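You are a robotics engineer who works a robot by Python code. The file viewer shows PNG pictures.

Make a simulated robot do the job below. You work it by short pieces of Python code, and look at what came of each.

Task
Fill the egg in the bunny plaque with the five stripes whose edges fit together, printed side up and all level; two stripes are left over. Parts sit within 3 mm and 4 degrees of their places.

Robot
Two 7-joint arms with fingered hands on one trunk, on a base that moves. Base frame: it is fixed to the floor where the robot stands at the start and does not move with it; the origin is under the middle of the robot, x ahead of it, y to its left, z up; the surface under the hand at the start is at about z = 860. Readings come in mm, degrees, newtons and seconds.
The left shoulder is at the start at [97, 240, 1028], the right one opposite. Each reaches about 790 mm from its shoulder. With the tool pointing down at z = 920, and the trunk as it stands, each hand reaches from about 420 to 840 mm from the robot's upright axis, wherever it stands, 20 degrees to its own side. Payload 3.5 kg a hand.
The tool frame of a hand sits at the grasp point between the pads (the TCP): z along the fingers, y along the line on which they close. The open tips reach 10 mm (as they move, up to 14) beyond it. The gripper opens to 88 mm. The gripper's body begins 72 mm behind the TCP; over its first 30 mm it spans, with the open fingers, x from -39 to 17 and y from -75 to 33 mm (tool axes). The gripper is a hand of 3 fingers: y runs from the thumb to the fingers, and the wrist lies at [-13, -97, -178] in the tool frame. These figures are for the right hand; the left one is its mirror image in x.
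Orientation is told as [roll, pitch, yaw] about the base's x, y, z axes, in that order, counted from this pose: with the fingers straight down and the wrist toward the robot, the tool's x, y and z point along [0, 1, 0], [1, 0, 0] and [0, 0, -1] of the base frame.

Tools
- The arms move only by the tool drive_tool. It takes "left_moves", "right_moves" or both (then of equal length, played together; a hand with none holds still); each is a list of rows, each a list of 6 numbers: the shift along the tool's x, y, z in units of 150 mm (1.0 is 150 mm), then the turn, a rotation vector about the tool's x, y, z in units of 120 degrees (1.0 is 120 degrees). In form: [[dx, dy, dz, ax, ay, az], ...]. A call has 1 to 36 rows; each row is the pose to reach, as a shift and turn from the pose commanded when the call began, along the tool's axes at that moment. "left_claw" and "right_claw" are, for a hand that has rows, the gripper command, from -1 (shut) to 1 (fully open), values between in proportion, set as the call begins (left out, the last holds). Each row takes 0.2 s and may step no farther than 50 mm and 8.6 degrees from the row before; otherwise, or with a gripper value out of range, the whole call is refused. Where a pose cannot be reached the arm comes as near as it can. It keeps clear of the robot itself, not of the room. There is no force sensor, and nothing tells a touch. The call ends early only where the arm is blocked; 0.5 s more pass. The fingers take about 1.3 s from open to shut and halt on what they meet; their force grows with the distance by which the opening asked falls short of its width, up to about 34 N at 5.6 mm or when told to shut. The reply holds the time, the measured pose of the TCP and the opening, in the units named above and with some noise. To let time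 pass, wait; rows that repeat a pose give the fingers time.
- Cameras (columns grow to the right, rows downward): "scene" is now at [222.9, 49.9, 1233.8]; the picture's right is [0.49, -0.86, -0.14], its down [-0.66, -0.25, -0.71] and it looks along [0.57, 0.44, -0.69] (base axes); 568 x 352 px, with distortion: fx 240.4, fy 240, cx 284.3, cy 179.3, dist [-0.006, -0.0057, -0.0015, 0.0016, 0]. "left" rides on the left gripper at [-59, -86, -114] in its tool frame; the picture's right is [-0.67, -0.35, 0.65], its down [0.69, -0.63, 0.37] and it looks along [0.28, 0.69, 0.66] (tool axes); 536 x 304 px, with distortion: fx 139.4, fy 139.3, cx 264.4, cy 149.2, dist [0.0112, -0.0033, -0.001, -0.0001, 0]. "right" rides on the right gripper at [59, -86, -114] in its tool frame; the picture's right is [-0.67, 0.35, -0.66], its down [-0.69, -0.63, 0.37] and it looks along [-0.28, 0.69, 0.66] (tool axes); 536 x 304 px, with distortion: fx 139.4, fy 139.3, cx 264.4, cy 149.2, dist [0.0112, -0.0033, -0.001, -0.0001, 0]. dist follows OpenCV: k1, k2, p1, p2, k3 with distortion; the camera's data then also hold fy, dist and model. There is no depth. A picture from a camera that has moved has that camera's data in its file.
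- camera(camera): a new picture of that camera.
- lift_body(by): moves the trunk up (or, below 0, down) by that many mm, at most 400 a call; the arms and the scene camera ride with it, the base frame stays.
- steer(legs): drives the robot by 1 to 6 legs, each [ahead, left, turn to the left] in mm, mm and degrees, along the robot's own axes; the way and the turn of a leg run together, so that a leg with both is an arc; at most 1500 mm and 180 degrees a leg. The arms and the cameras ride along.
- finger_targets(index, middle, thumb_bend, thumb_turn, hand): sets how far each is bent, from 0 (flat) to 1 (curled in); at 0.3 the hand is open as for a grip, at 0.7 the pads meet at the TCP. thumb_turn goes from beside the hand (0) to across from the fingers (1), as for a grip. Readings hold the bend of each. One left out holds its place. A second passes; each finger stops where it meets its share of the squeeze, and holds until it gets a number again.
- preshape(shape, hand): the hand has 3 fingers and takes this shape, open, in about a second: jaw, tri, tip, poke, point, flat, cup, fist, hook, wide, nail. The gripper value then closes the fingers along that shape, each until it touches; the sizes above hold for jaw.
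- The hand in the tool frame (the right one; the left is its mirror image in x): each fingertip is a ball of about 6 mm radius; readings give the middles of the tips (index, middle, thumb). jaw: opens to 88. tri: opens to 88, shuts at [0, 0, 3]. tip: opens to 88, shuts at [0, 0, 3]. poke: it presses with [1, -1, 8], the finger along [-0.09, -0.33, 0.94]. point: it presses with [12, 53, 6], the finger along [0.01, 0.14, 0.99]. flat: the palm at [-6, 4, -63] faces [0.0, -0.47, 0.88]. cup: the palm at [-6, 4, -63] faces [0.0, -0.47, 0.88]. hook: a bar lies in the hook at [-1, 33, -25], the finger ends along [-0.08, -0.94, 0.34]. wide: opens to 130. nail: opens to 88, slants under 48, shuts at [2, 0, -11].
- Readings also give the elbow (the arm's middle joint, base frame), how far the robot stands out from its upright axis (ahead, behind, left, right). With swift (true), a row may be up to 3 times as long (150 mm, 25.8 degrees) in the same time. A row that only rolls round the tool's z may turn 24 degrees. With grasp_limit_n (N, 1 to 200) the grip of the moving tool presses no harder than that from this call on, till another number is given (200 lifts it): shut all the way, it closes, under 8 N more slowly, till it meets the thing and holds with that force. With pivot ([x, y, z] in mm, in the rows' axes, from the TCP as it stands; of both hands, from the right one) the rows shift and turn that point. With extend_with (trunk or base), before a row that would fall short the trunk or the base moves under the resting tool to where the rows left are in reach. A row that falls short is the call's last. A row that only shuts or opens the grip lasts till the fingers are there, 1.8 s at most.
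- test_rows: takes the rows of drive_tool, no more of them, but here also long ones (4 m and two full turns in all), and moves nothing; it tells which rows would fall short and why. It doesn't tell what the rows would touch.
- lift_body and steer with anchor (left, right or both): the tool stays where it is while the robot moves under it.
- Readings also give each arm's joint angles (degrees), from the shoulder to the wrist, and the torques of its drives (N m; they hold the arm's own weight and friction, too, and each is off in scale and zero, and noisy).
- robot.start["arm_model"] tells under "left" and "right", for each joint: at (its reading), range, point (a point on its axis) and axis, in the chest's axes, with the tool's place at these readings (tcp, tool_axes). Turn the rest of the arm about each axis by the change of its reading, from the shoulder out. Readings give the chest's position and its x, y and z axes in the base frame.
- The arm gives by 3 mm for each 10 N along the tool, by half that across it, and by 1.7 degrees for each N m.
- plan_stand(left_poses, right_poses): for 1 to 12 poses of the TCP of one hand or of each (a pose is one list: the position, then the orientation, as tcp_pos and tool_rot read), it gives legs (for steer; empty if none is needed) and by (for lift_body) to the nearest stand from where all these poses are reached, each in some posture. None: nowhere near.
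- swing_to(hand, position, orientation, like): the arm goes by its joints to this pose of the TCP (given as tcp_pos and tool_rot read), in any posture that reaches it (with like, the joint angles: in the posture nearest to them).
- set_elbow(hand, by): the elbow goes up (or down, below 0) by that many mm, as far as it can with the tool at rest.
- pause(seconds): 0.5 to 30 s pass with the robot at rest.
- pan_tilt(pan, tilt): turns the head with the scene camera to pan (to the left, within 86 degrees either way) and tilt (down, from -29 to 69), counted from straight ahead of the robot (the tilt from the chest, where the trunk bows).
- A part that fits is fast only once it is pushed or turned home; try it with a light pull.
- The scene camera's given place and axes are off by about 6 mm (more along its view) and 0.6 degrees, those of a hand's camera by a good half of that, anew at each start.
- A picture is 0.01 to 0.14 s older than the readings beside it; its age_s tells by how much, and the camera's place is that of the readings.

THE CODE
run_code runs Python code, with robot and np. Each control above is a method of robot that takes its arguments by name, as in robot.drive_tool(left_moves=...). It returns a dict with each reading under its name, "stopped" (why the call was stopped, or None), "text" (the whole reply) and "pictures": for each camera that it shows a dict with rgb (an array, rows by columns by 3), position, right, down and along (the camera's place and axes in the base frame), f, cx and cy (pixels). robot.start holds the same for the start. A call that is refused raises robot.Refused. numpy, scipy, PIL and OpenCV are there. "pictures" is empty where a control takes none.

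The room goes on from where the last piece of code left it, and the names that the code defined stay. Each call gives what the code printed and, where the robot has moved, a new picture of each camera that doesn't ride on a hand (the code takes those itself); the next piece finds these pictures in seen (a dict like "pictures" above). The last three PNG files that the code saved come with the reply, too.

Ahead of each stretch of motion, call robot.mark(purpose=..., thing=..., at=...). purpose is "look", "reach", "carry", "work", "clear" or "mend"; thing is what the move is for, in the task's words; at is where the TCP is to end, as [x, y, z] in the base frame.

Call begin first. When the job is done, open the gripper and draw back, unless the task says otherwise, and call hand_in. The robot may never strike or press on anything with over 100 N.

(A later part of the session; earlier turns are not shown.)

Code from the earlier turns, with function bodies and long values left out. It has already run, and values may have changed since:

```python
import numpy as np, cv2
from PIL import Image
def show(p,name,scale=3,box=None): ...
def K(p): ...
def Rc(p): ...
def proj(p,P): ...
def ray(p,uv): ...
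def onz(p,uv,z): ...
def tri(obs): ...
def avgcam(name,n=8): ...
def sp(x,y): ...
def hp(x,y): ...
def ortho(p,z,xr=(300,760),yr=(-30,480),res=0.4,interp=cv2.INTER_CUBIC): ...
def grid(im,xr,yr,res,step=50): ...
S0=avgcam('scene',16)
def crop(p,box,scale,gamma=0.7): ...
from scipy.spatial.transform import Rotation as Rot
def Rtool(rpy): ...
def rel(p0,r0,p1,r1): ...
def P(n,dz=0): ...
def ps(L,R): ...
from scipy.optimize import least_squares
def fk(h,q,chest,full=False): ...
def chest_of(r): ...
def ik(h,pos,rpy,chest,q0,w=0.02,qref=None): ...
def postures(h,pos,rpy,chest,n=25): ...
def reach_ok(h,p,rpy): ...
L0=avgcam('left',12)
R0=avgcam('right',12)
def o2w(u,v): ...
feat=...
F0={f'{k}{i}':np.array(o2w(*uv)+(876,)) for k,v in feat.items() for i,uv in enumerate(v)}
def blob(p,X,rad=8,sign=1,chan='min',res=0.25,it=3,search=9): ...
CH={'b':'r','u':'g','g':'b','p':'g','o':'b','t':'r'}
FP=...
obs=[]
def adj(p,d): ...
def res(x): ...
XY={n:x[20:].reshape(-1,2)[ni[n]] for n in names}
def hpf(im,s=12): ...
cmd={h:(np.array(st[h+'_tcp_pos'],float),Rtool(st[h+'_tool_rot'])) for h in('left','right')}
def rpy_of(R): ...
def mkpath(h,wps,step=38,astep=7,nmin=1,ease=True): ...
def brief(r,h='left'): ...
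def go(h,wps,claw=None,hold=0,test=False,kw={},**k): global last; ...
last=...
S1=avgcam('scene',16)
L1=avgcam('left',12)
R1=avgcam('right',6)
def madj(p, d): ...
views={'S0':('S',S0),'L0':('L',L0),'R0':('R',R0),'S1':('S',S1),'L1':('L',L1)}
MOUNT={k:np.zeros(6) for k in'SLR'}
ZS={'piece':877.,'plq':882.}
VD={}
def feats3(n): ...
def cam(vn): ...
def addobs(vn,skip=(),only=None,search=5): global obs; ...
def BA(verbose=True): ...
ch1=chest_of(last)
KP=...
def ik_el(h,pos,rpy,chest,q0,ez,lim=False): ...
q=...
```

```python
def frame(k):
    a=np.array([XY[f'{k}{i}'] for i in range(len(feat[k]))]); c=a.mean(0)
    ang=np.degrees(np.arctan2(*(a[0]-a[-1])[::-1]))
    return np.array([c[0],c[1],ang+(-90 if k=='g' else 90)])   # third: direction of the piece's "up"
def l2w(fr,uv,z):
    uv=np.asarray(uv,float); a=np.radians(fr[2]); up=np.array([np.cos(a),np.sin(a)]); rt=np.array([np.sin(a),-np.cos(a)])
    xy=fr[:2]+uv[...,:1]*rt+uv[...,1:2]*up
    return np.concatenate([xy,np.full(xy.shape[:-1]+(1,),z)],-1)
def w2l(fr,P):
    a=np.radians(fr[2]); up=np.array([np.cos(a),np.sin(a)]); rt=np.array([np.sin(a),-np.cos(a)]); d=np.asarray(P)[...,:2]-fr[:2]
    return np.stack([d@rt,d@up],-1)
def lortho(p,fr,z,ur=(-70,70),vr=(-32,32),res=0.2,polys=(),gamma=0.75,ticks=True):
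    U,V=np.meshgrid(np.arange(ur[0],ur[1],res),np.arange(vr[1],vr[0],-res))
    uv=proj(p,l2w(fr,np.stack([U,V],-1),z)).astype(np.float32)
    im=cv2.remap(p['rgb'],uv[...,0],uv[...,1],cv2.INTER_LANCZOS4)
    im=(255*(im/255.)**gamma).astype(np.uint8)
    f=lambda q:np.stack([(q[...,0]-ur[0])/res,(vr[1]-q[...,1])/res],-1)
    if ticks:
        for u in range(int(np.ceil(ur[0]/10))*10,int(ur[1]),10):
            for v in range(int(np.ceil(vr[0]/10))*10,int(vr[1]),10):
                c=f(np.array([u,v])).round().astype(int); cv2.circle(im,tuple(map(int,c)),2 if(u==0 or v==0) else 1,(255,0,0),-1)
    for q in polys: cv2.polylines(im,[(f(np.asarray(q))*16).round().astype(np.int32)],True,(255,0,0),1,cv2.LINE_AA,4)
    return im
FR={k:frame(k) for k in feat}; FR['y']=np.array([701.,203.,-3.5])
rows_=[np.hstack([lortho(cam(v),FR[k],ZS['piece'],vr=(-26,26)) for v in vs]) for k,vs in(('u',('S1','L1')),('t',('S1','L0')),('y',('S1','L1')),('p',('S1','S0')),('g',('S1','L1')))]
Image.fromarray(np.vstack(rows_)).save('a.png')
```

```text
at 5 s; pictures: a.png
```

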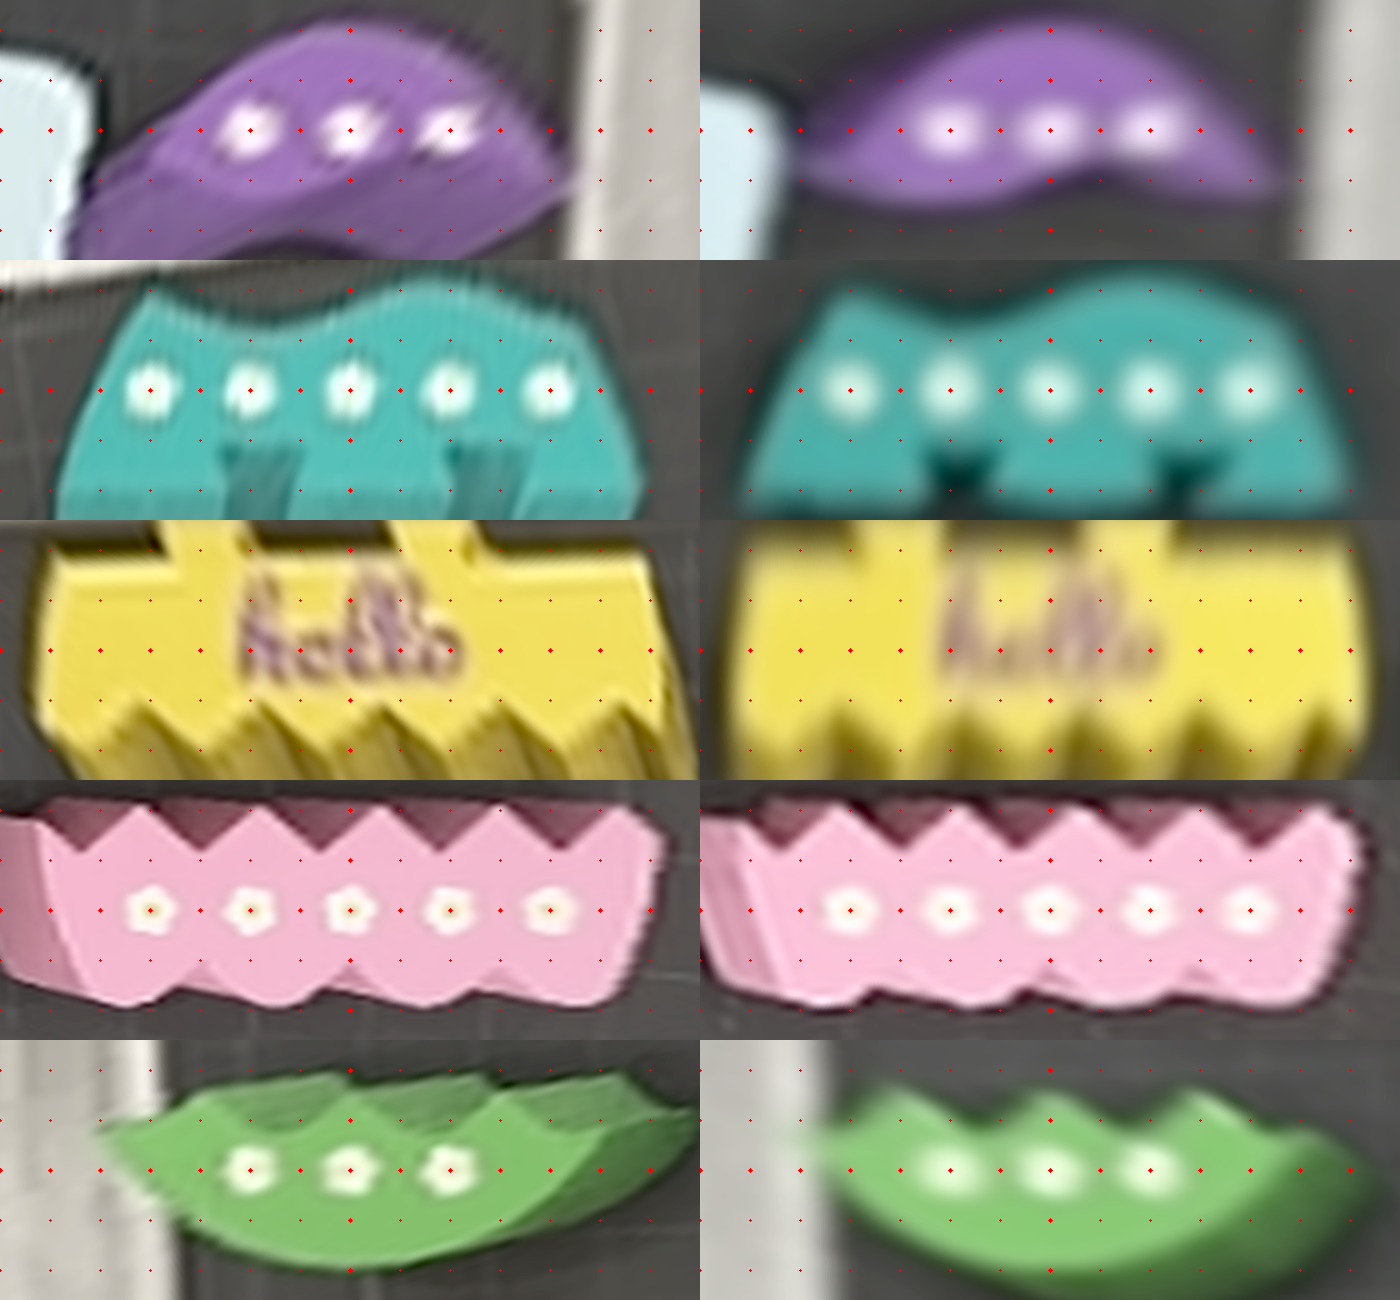

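```python
rows_=[np.hstack([lortho(cam(v),FR[k],ZS['piece'],vr=vr,gamma=0.6) for v in vs]) for k,vs,vr in(('b',('S1','L1'),(-30,28)),('b',('S0','R0'),(-30,28)),('y',('S1','L1'),(-25,35)),('o',('S1','S0'),(-28,28)))]
Image.fromarray(np.vstack(rows_)).save('a.png')
```

```text
at 5 s; pictures: a.png
```

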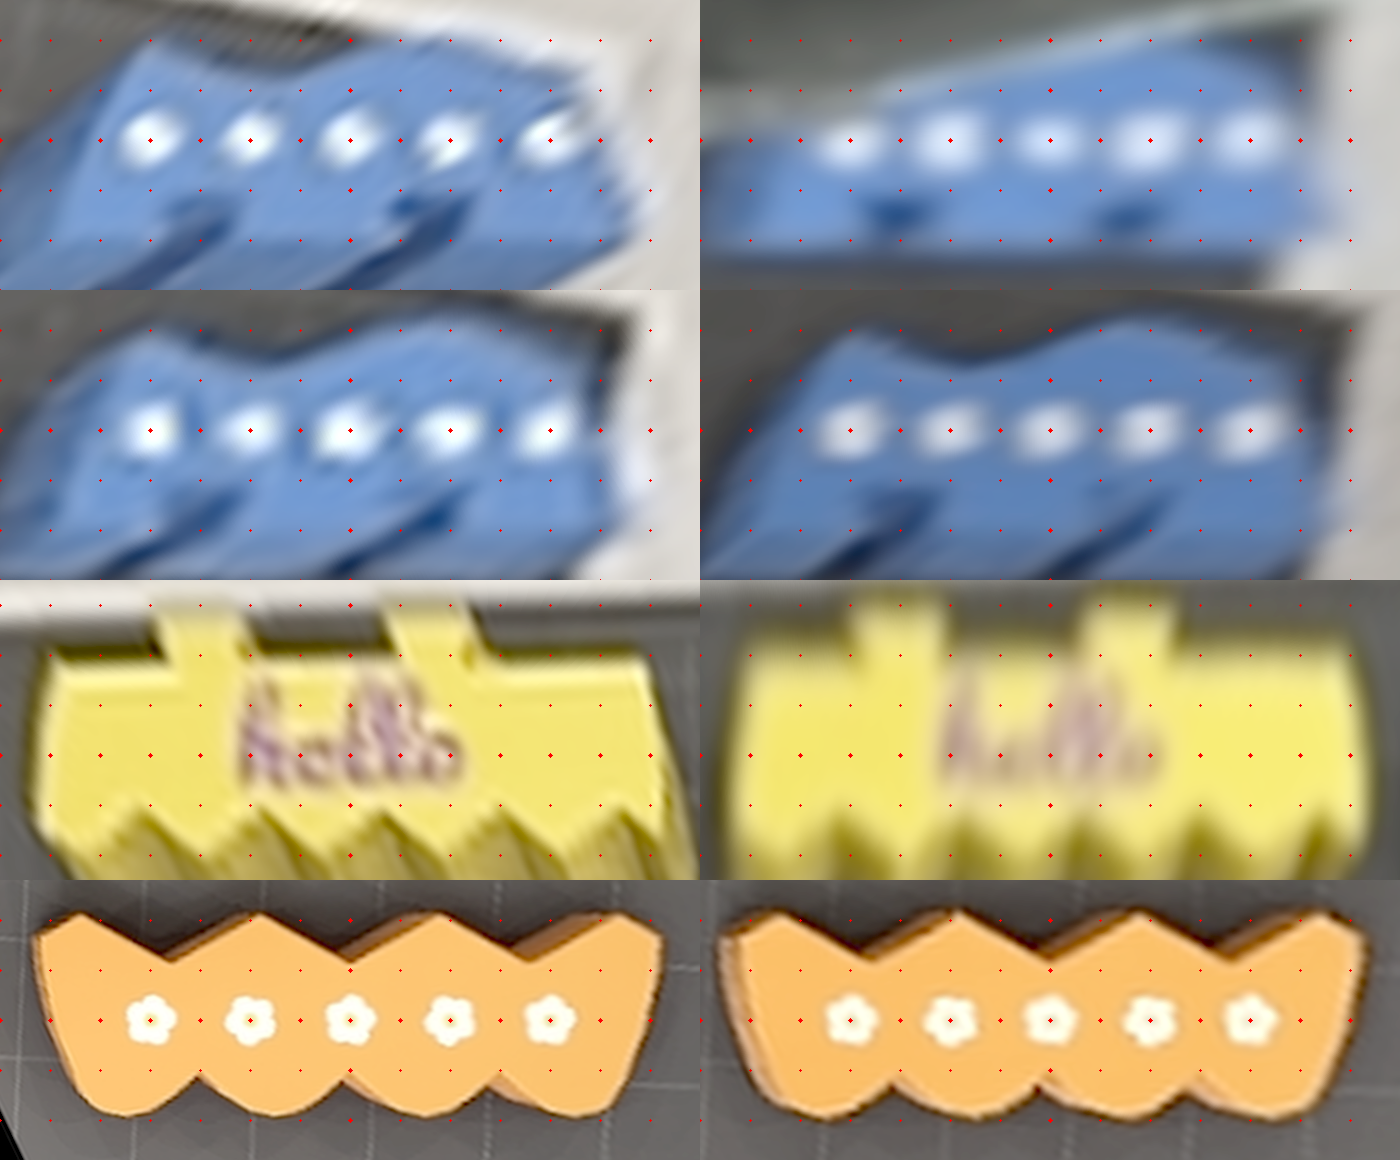

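```python
def enh(p,scale,box=None):
    im=p['rgb'] if box is None else p['rgb'][box[1]:box[3],box[0]:box[2]]
    im=cv2.resize(im,None,fx=scale,fy=scale,interpolation=cv2.INTER_CUBIC)
    lab=cv2.cvtColor(im,cv2.COLOR_RGB2LAB); lab[...,0]=cv2.createCLAHE(4,(4,4)).apply(lab[...,0]); return cv2.cvtColor(lab,cv2.COLOR_LAB2RGB)
Image.fromarray(np.vstack([enh(S0,2),enh(S1,2)])).save('a.png')
Image.fromarray(np.hstack([enh(L0,4,(160,170,340,304)),enh(L1,4,(160,170,340,304))])).save('b.png')
Image.fromarray(np.vstack([enh(R0,2.2),enh(R1,2.2)])).save('c.png')
```

```text
at 5 s; pictures: a.png, b.png, c.png
```

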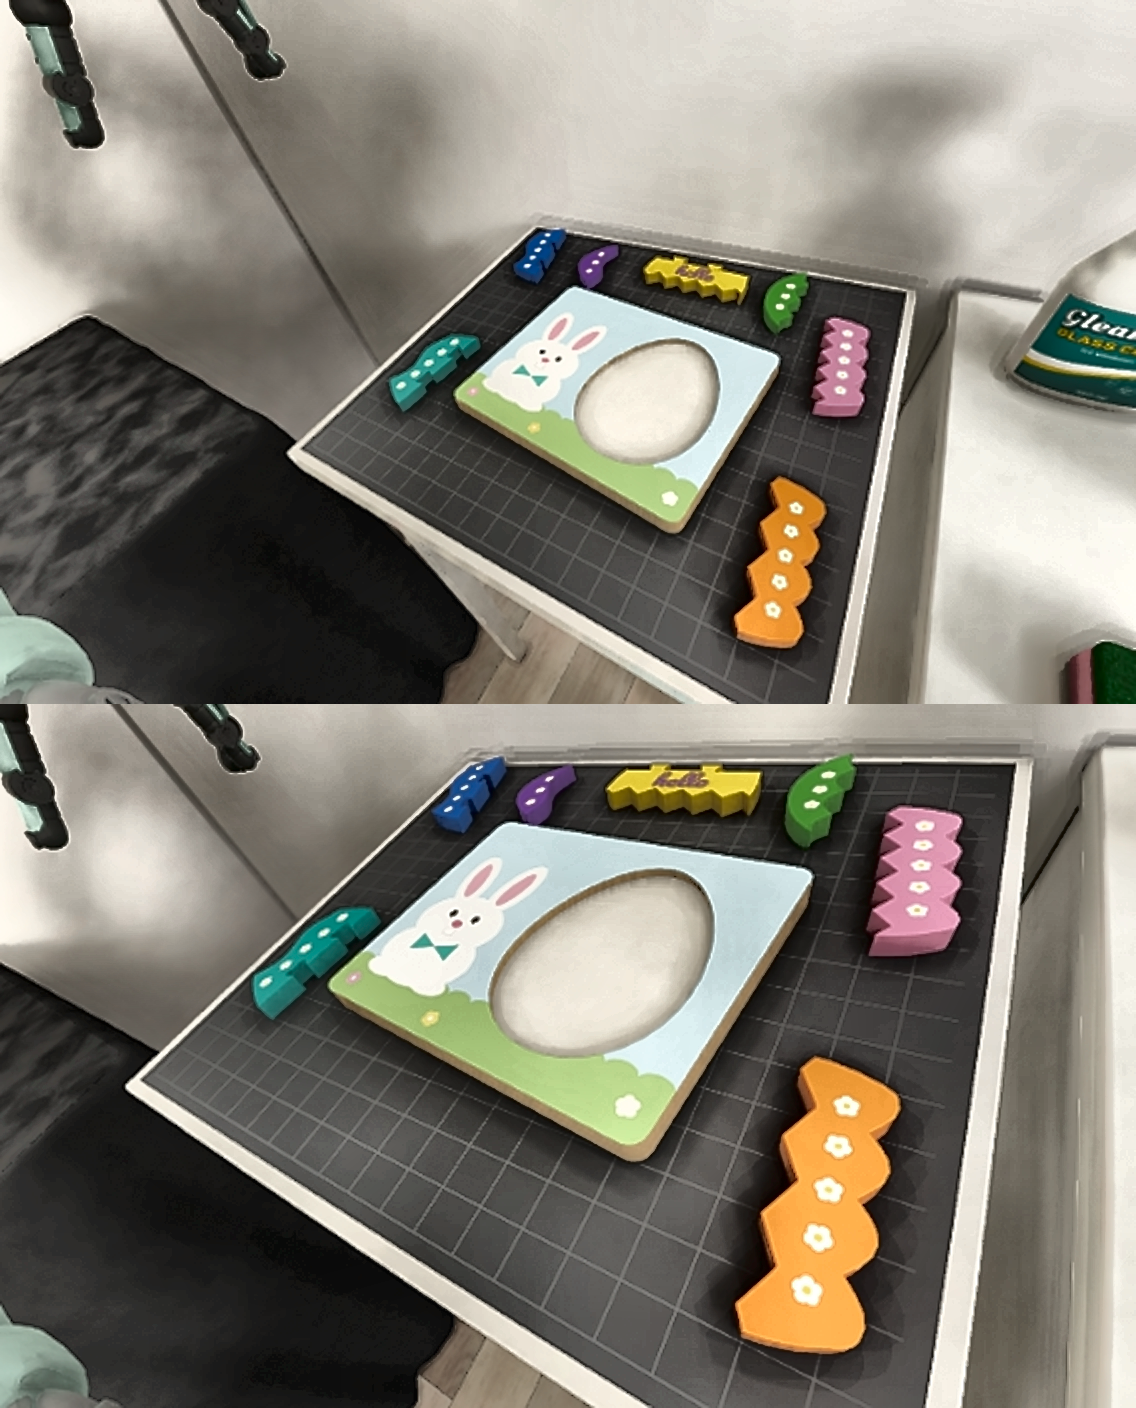

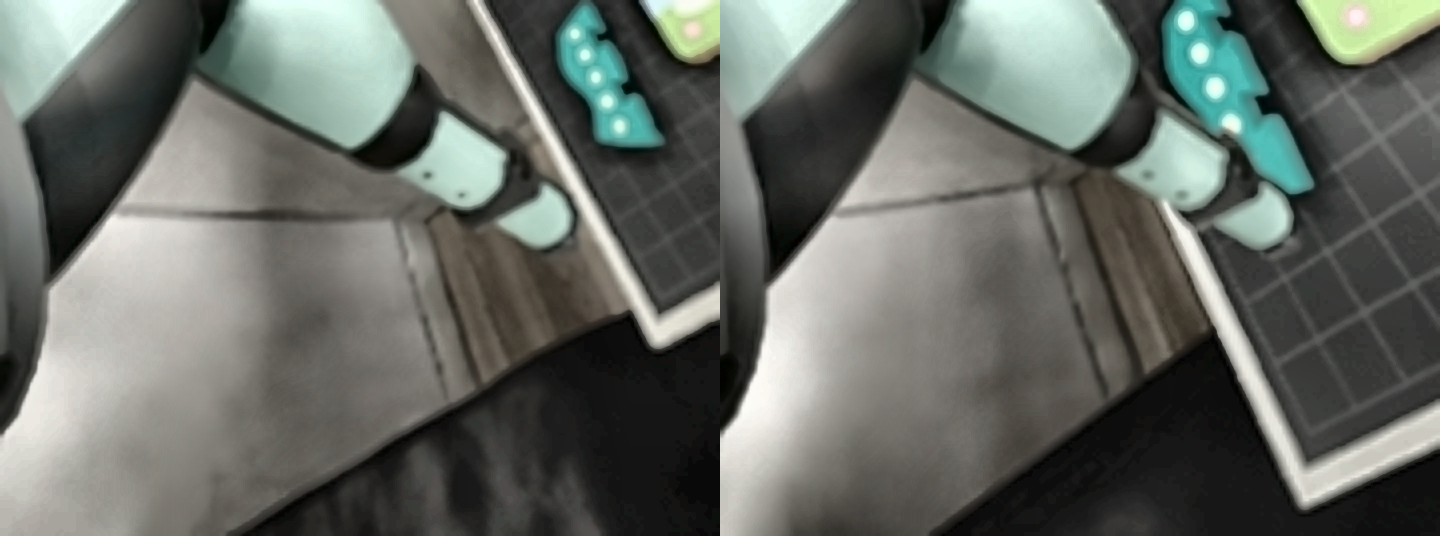

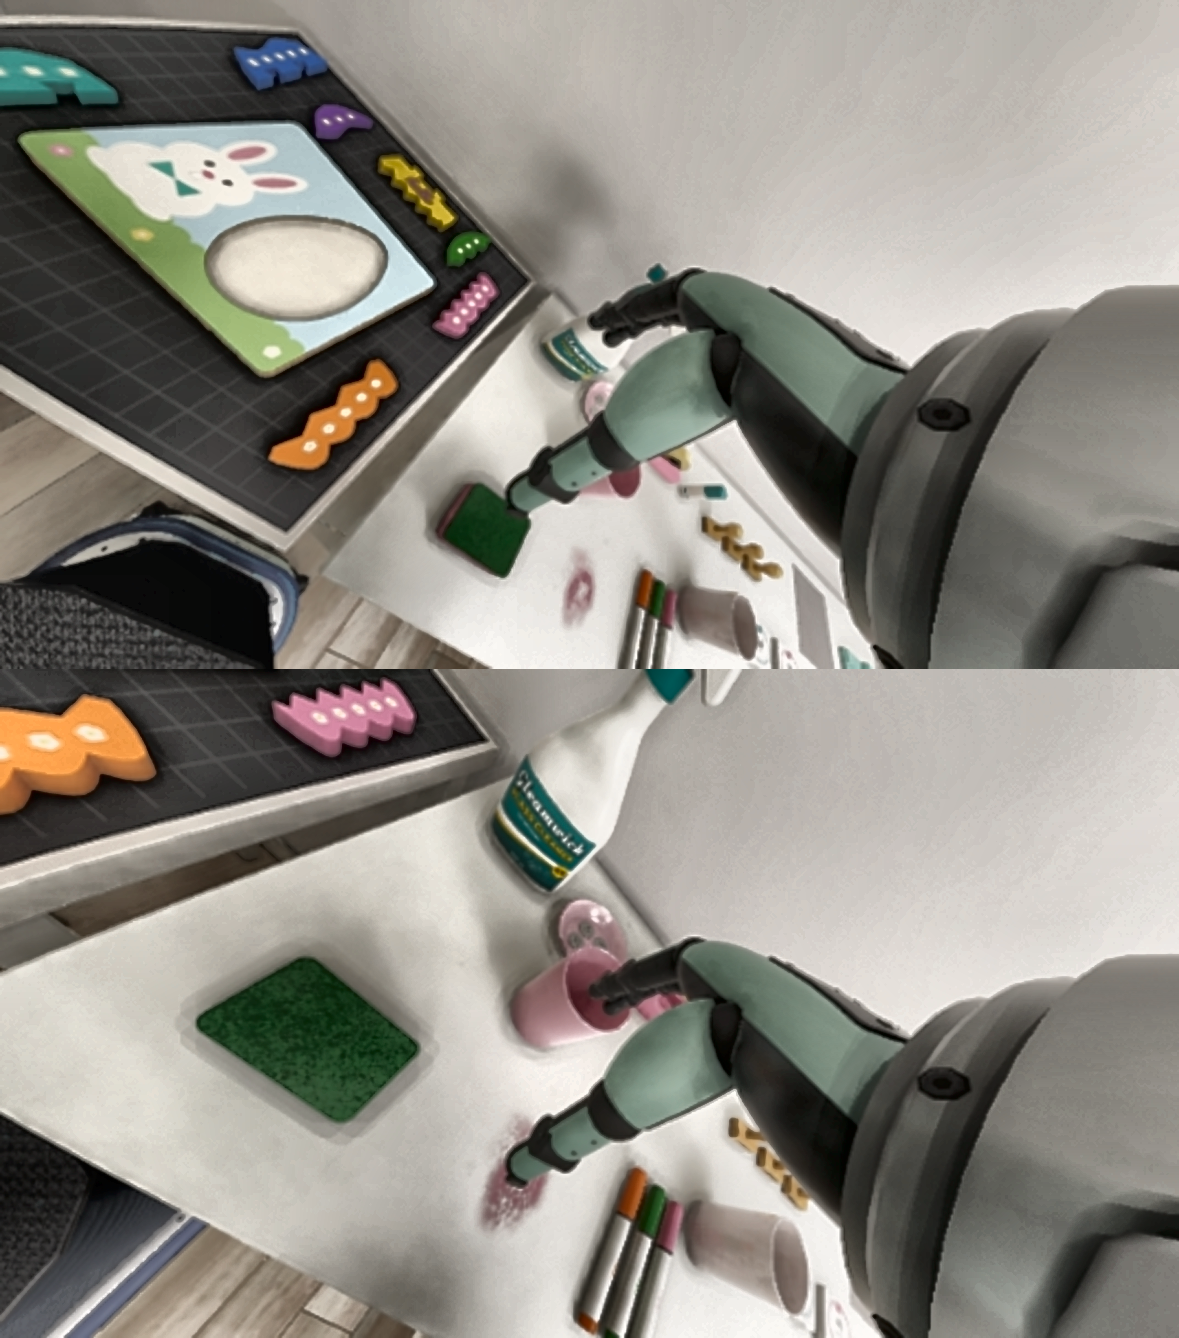

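```python
def az(v,uvs):
    p=cam(v); d=ray(p,uvs); a=np.arctan2(d[:,1],d[:,0]); print(v,np.degrees(a).round(2)); return p['position'][:2],a.mean()
h2=lambda x,y,s,ox=0,oy=0:(ox+(x+.5)/s-.5,oy+(y+.5)/s-.5)
Ls=[az('S0',[h2(172,70,2),h2(255,193,2),h2(372,357,2)]),az('S1',[h2(130,722-704,2),h2(215,825-704,2),h2(290,912-704,2)]),
az('L0',[h2(130,213,4,160,170),h2(380,218,4,160,170)]),az('L1',[h2(850-720,212,4,160,170),h2(1020-720,188,4,160,170)])]
A=np.array([[-np.sin(a),np.cos(a)] for c,a in Ls]); b=np.array([A[i]@Ls[i][0] for i in range(4)])
c=np.linalg.lstsq(A,b,rcond=None)[0]; print('corner',c,A@c-b)
print('floor corner',onz(cam('L0'),[h2(428,221,4,160,170)],0),onz(cam('L1'),[h2(1073-720,182,4,160,170)],0))
print('left wall foot',onz(cam('L0'),[h2(478,385,4,160,170)],0))
print('table far corners',onz(cam('S1'),[h2(1030,760-704,2),h2(700,760-704,2)],863),onz(cam('S0'),[h2(915,291,2),h2(537,226,2)],863))
print('table near corner',onz(cam('S1'),[h2(125,1085-704,2)],863))
print('white table corner',tri([(cam('S0'),h2(954,292,2)),(cam('S1'),h2(1090,744-704,2)),(cam('R0'),h2(550,292,2.2))]))
print('skirting in gap',onz(cam('R1'),[h2(330,845-669,2.2),h2(430,815-669,2.2)],0))
```

```text
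S0 [66.59 66.13 64.64]
S1 [67.9  67.95 67.82]
L0 [61.26 61.28]
L1 [65.4  65.46]
corner [ 788.40524742 1255.52012435] [-22.2779652   11.1133458    4.6516981    6.53497547]
floor corner [[ 794.67820433 1267.37034984    0.        ]] [[ 797.15734558 1269.21098058    0.        ]]
left wall foot [[ 441.59975183 1289.08223764    0.        ]]
table far corners [[763.53386176 -27.96971589 863.        ]
 [769.76832616 209.80038733 863.        ]] [[763.26164505 -27.45403239 863.        ]
 [772.21304928 481.00031391 863.        ]]
table near corner [[301.41451204 499.88955958 863.        ]]
white table corner (array([764.5810141 , -59.67492001, 871.30084354]), [array([-0.6, -1.1]), array([2.5, 1.3]), array([-0.3, -0.2])])
Traceback (most recent call last):
  File "code20", line 14, in <module>
    print('skirting in gap',onz(cam('R1'),[h2(330,845-669,2.2),h2(430,815-669,2.2)],0))
                                ~~~^^^^^^
  File "code14", line 11, in cam
    k,p=views[vn]; return madj(p,MOUNT[k]+VD.get(vn,np.zeros(6)))
        ~~~~~^^^^
KeyError: 'R1'
at 5 s; pictures: none, as the robot has not moved
```

```python
CAMOFF=np.array([-59,-86,-114.])
qn=np.array(last['left_joint angles'])
def simswing(q0,q1,chest,n=12):
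    for s in np.linspace(0,1,n):
        q=q0+(q1-q0)*s; p,R,pts=fk('left',q,chest,True)
        print(round(s,2),'tcp',p.round(),'rpy',rpy_of(R).round(),'cam',(p+R@CAMOFF).round(),'elb',pts[3].round(),'wr',pts[5].round())
for tgt,yaw,ez in(([660,345,960],60,1080),([560,380,1000],30,1060)):
    q1,e=ik_el('left',np.array(tgt,float),[0,0,yaw],ch1,np.array([148,57,-127,65,141,-121,130.]),ez); print(q1.round(),e)
    simswing(qn,q1,ch1)
print(go('left',[([560,380,1000],[0,0,30]),([660,345,960],[0,0,60]),([701,338,882],[0,0,76])],test=True))
```

```text
[ 150.   75. -103.   82.  125. -125.  133.] 6.463693060379316e-13
0.0 tcp [ 424.  366. 1021.] rpy [0. 9. 0.] cam [ 358.  306. 1147.] elb [ 204.  515. 1012.] wr [ 357.  378. 1212.]
0.09 tcp [ 442.  387. 1005.] rpy [-5. 11.  8.] cam [ 387.  331. 1138.] elb [206. 521. 995.] wr [ 376.  407. 1196.]
0.18 tcp [463. 401. 985.] rpy [-10.  14.  14.] cam [ 419.  352. 1125.] elb [214. 525. 977.] wr [ 400.  432. 1176.]
0.27 tcp [487. 407. 963.] rpy [-14.  17.  19.] cam [ 454.  364. 1108.] elb [230. 526. 962.] wr [ 429.  446. 1153.]
0.36 tcp [514. 402. 941.] rpy [-16.  21.  23.] cam [ 492.  366. 1089.] elb [251. 522. 951.] wr [ 462.  448. 1132.]
0.45 tcp [543. 389. 921.] rpy [-16.  24.  27.] cam [ 531.  356. 1072.] elb [276. 514. 947.] wr [ 497.  436. 1113.]
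0.55 tcp [570. 370. 907.] rpy [-14.  26.  31.] cam [ 567.  335. 1057.] elb [303. 502. 951.] wr [ 531.  413. 1101.]
0.64 tcp [595. 350. 898.] rpy [-11.  26.  36.] cam [ 598.  307. 1046.] elb [327. 487. 963.] wr [ 559.  381. 1095.]
0.73 tcp [617. 333. 897.] rpy [-6. 24. 41.] cam [ 624.  278. 1041.] elb [347. 469. 983.] wr [ 581.  345. 1096.]
0.82 tcp [635. 325. 905.] rpy [-3. 18. 47.] cam [ 644.  254. 1043.] elb [ 360.  449. 1011.] wr [ 595.  311. 1104.]
0.91 tcp [650. 328. 925.] rpy [-0. 10. 53.] cam [ 659.  241. 1053.] elb [ 364.  429. 1044.] wr [ 601.  284. 1117.]
1.0 tcp [660. 345. 960.] rpy [ 0.  0. 60.] cam [ 668.  241. 1074.] elb [ 358.  410. 1080.] wr [ 601.  267. 1138.]
[ 170.   99. -110.  104.  125. -117.  100.] 1.658295194327528e-11
0.0 tcp [ 424.  366. 1021.] rpy [0. 9. 0.] cam [ 358.  306. 1147.] elb [ 204.  515. 1012.] wr [ 357.  378. 1212.]
0.09 tcp [ 438.  373. 1013.] rpy [-1.  9.  4.] cam [ 375.  312. 1140.] elb [ 207.  517. 1006.] wr [ 369.  385. 1203.]
0.18 tcp [ 452.  379. 1004.] rpy [-3.  9.  7.] cam [ 393.  317. 1133.] elb [ 213.  518. 1000.] wr [ 383.  391. 1194.]
0.27 tcp [468. 381. 996.] rpy [-4.  9. 10.] cam [ 413.  320. 1127.] elb [220. 518. 997.] wr [ 398.  394. 1186.]
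0.36 tcp [485. 381. 990.] rpy [-5.  9. 13.] cam [ 432.  319. 1121.] elb [230. 517. 995.] wr [ 413.  394. 1179.]
0.45 tcp [501. 379. 984.] rpy [-6.  9. 15.] cam [ 450.  316. 1116.] elb [240. 515. 997.] wr [ 429.  390. 1174.]
0.55 tcp [517. 375. 981.] rpy [-5.  9. 17.] cam [ 468.  309. 1112.] elb [ 249.  511. 1001.] wr [ 443.  383. 1170.]
0.64 tcp [531. 370. 981.] rpy [-5.  8. 19.] cam [ 483.  301. 1110.] elb [ 257.  507. 1009.] wr [ 455.  373. 1169.]
0.73 tcp [542. 367. 982.] rpy [-4.  7. 21.] cam [ 495.  293. 1110.] elb [ 262.  502. 1020.] wr [ 464.  362. 1170.]
0.82 tcp [551. 367. 986.] rpy [-2.  5. 24.] cam [ 505.  287. 1110.] elb [ 263.  497. 1033.] wr [ 470.  353. 1172.]
0.91 tcp [557. 371. 992.] rpy [-1.  3. 27.] cam [ 511.  284. 1112.] elb [ 260.  492. 1047.] wr [ 471.  346. 1175.]
1.0 tcp [ 560.  380. 1000.] rpy [-0.  0. 30.] cam [ 515.  286. 1114.] elb [ 252.  489. 1060.] wr [ 470.  343. 1178.]
14 left hand would fall short: row 11, 12, 13, 14 (row 11: joint 2 at its end (1 is at the shoulder); short by 12.0 mm and 3.0 degrees; another posture of the arm reaches the last pose; with extend_with the robot looks for a place from which the rows are in reach)
left fingertips at the last pose, as now bent (base frame): [[717.0, 383.0, 877.0], [704.0, 388.0, 876.0], [688.0, 288.0, 878.0]]
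False
at 5 s; pictures: scene
```

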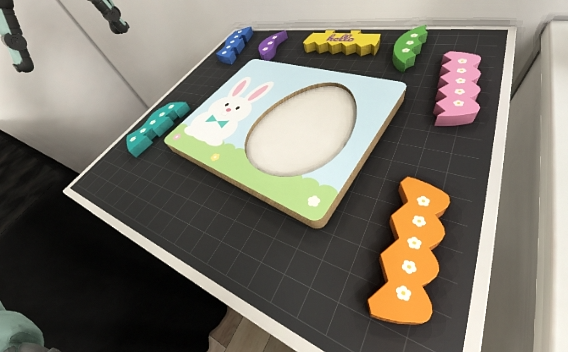

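```python
tgt=[580,365,1000];yaw=38
q1,e=ik_el('left',np.array(tgt,float),[0,0,yaw],ch1,np.array([160,90,-103,100,125,-120,110.]),1060); print(q1.round(),e)
simswing(qn,q1,ch1,7)
robot.mark(purpose='reach',thing='purple stripe',at=[700,337,876])
r=robot.swing_to(hand='left',position=tgt,orientation=[0,0,yaw],like=[float(v) for v in q1]); last=r
cmd['left']=(np.array(tgt,float),Rtool([0,0,yaw])); brief(r)
L2=avgcam('left',10); show(L2,'l.png',2.6)
views['L2']=('L',L2)
xr=(380,790);yr=(50,490)
Image.fromarray(grid(ortho(cam('L2'),ZS['piece'],xr,yr,0.33,cv2.INTER_LANCZOS4),xr,yr,0.33)).save('a.png')
```

```text
[ 153.   93.  -91.  100.  128. -127.  115.] 3.047847286216612e-12
0.0 tcp [ 424.  366. 1021.] rpy [0. 9. 0.] cam [ 358.  306. 1147.] elb [ 204.  515. 1012.] wr [ 357.  378. 1212.]
0.17 tcp [ 449.  384. 1004.] rpy [-4.  9.  9.] cam [ 393.  323. 1134.] elb [211. 520. 997.] wr [ 380.  398. 1194.]
0.33 tcp [480. 391. 986.] rpy [-7. 11. 16.] cam [ 432.  330. 1120.] elb [229. 520. 985.] wr [ 410.  406. 1176.]
0.5 tcp [513. 384. 973.] rpy [-8. 11. 21.] cam [ 472.  322. 1109.] elb [253. 515. 985.] wr [ 444.  397. 1164.]
0.67 tcp [544. 370. 970.] rpy [-6. 11. 25.] cam [ 507.  301. 1103.] elb [276. 503. 998.] wr [ 473.  371. 1160.]
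0.83 tcp [567. 360. 978.] rpy [-3.  7. 31.] cam [ 533.  278. 1105.] elb [ 290.  489. 1025.] wr [ 492.  340. 1166.]
1.0 tcp [ 580.  365. 1000.] rpy [ 0.  0. 38.] cam [ 549.  266. 1114.] elb [ 287.  474. 1060.] wr [ 496.  315. 1178.]
t 9.1 stopped None | tcp [579.8, 365.6, 999.5] [-0.2, -0.1, 38.0] open 87.7 | cmd [ 580.  365. 1000.] [ 0.  0. 38.]
  q [149.6, 93.7, -85.7, 101.2, 129.5, -131.0, 117.3] elbow [291.1, 475.2, 1053.2] tips [[-5.3, 48.8, 1.3], [8.2, 49.2, 2.3], [-0.4, -49.9, 0.2]] chest [113.8, 0.4, 916.5]
at 9 s; pictures: scene, l.png, a.png
```

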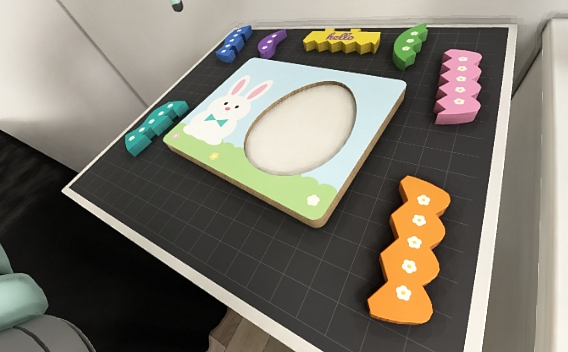

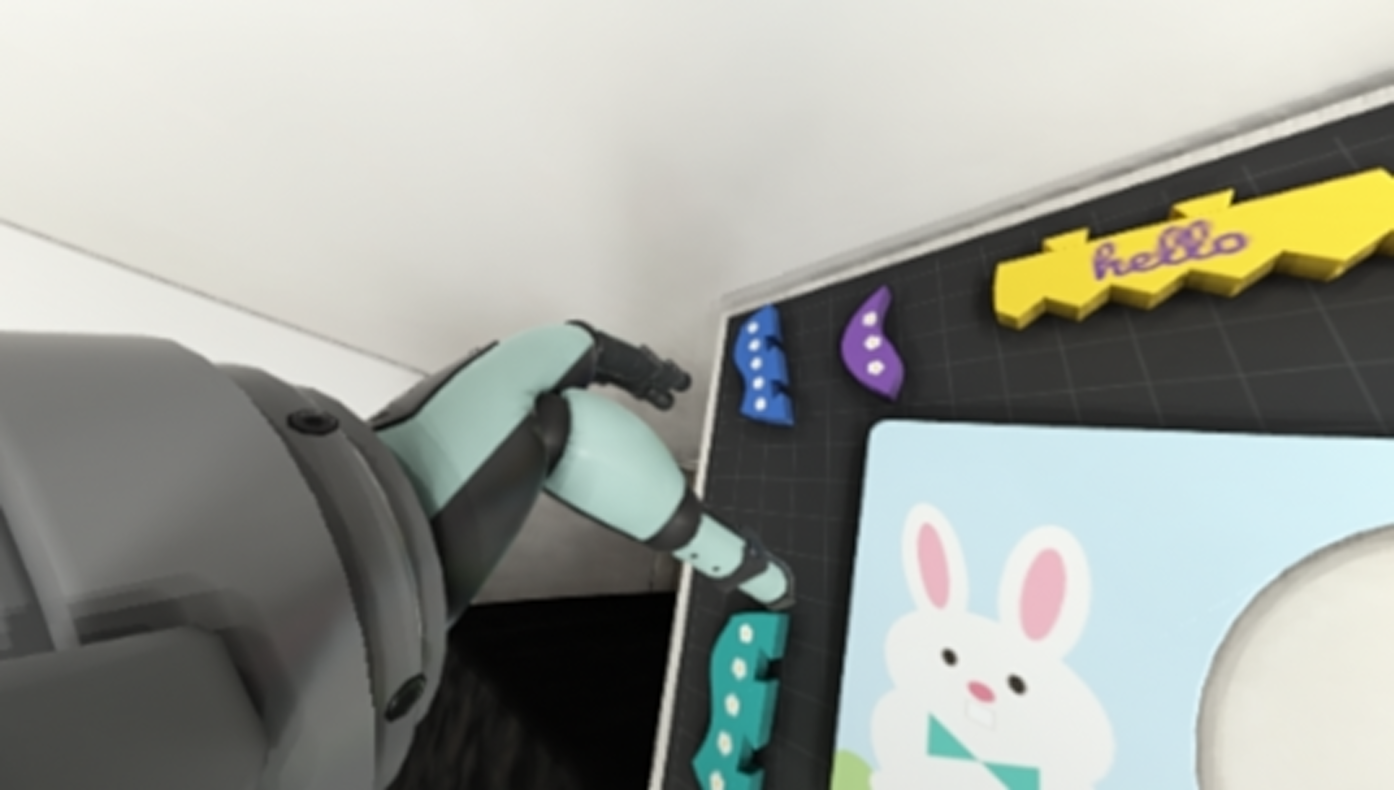

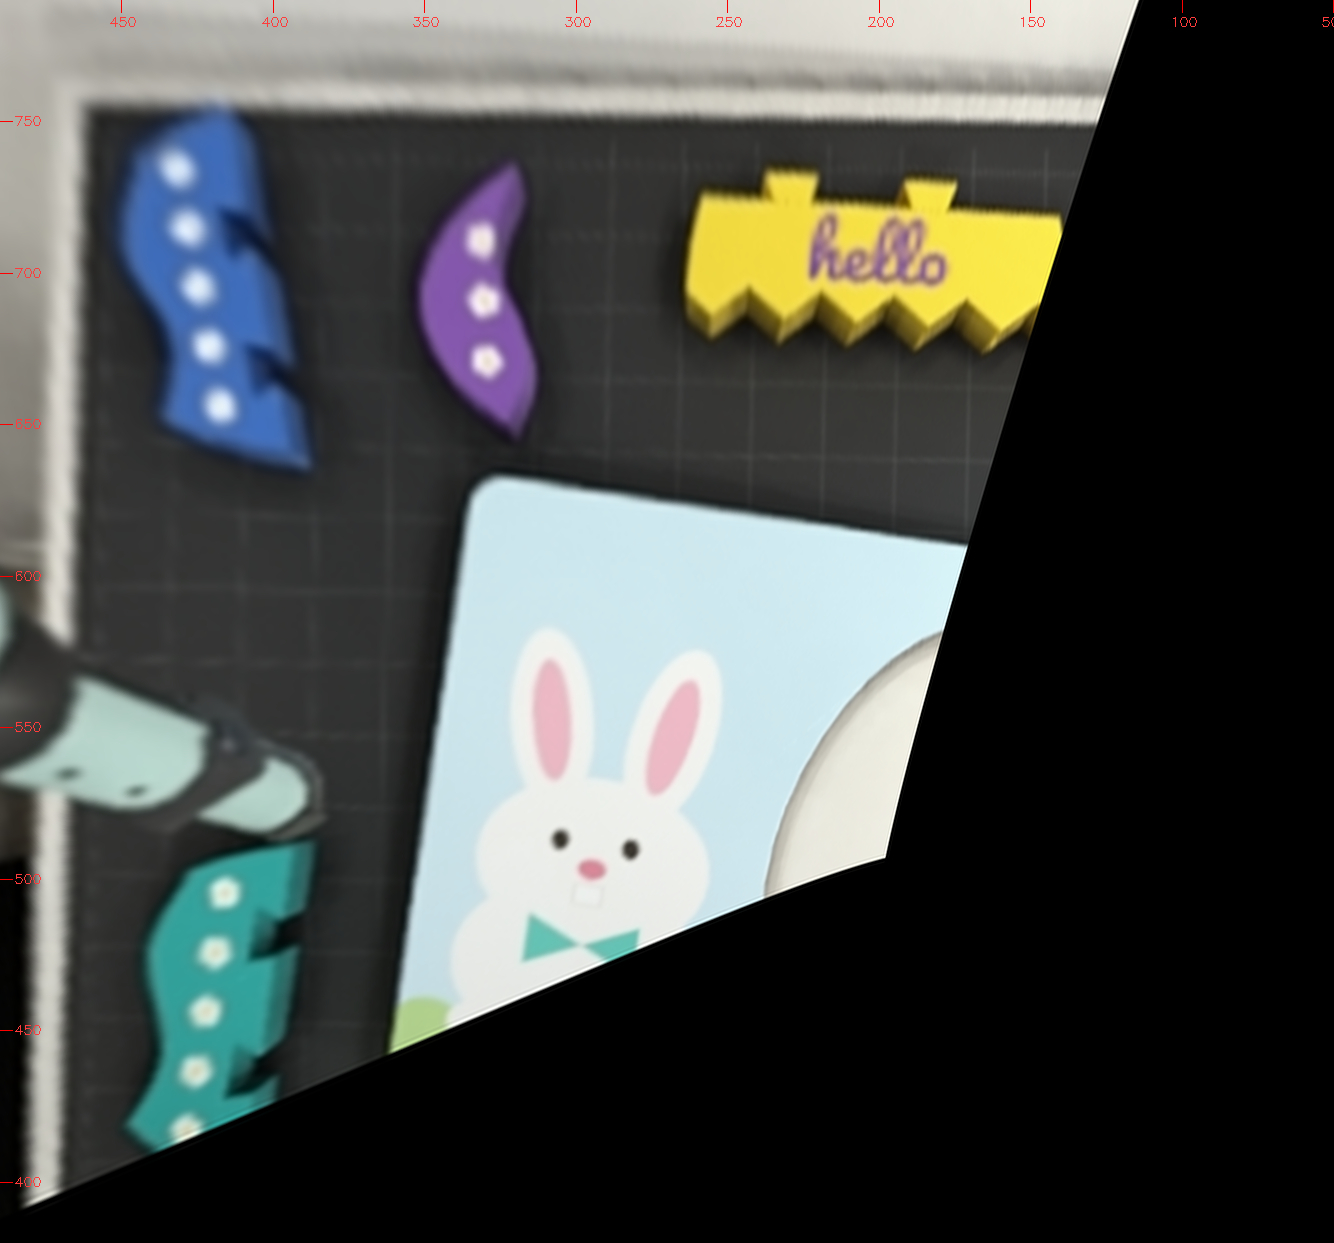

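```python
S2=avgcam('scene',8); views['S2']=('S',S2)
addobs('L2',skip=('t4','o*','p*','g*'));addobs('S2');BA(False);addobs('L2',skip=('t4','o*','p*','g*'));addobs('S2');BA()
def tips_w(r,h='left'):
    R=Rtool(r[h+'_tool_rot']); return np.array(r[h+'_tcp_pos'])+np.array(r[h+'_fingertips'])@R.T
def drawballs(p,tips,box,scale,gamma=0.6,rad=6):
    im=crop(p,box,scale,gamma).copy()
    for t in tips:
        d=t-p['position']; d/=np.linalg.norm(d); a=np.cross(d,[0,0,1]);a/=np.linalg.norm(a);b=np.cross(d,a)
        th=np.linspace(0,2*np.pi,30)[:,None]
        uv=(proj(p,t+rad*(np.cos(th)*a+np.sin(th)*b))-box[:2]+.5)*scale-.5
        cv2.polylines(im,[(uv*16).astype(np.int32)],True,(255,0,0),1,cv2.LINE_AA,4)
    return im
T=tips_w(last)
Image.fromarray(np.hstack([drawballs(cam('L2'),T,(220,120,320,245),7),drawballs(L2,T,(220,120,320,245),7)])).save('a.png')
T1=tips_w(robot.start)
Image.fromarray(drawballs(cam('S0'),T1,(0,0,160,90),8)).save('b.png')
```

```text
{'S': array([-2.55, -2.39,  2.28,  0.24, -0.22, -0.31]), 'L': array([-4.19, -0.92, -0.32, -0.21, -0.21,  0.07]), 'R': array([ 0.79, -1.  ,  0.6 ,  0.19, -0.06,  0.3 ])} {'piece': np.float64(877.1649582931439), 'plq': np.float64(882.2008807767152)}
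sd [1.28 1.28 1.26 0.06 0.08 0.11 1.07 1.04 1.14 0.09 0.07 0.1  1.42 1.16
 1.33 0.11 0.09 0.12 1.43 1.42]
S0 32 rms 0.08 vd [-0.16  0.04 -0.06 -0.   -0.02  0.03] []
L0 32 rms 0.08 vd [ 0.12  0.08 -0.09 -0.01 -0.02 -0.02] []
R0 29 rms 0.09 vd [ 0.02 -0.02  0.01  0.01 -0.    0.01] []
S1 32 rms 0.07 vd [ 1.15 -1.01  1.65  0.07  0.01 -0.05] []
L1 18 rms 0.07 vd [-0.19 -0.4  -0.06 -0.03  0.01  0.04] []
L2 15 rms 0.06 vd [ 0.01  0.16  0.15  0.03  0.   -0.01] []
S2 32 rms 0.07 vd [-0.19  0.39 -0.36 -0.05  0.01  0.01] []
b [697.2 428. ] 10.3; u [692.3 333.6] 2.5; g [694.4  96.2] -4.2; p [613.   26.1] 3.4; o [400.7  34.1] 1.0; t [457.  426.6] -9.4;
at 9 s; pictures: a.png, b.png
```

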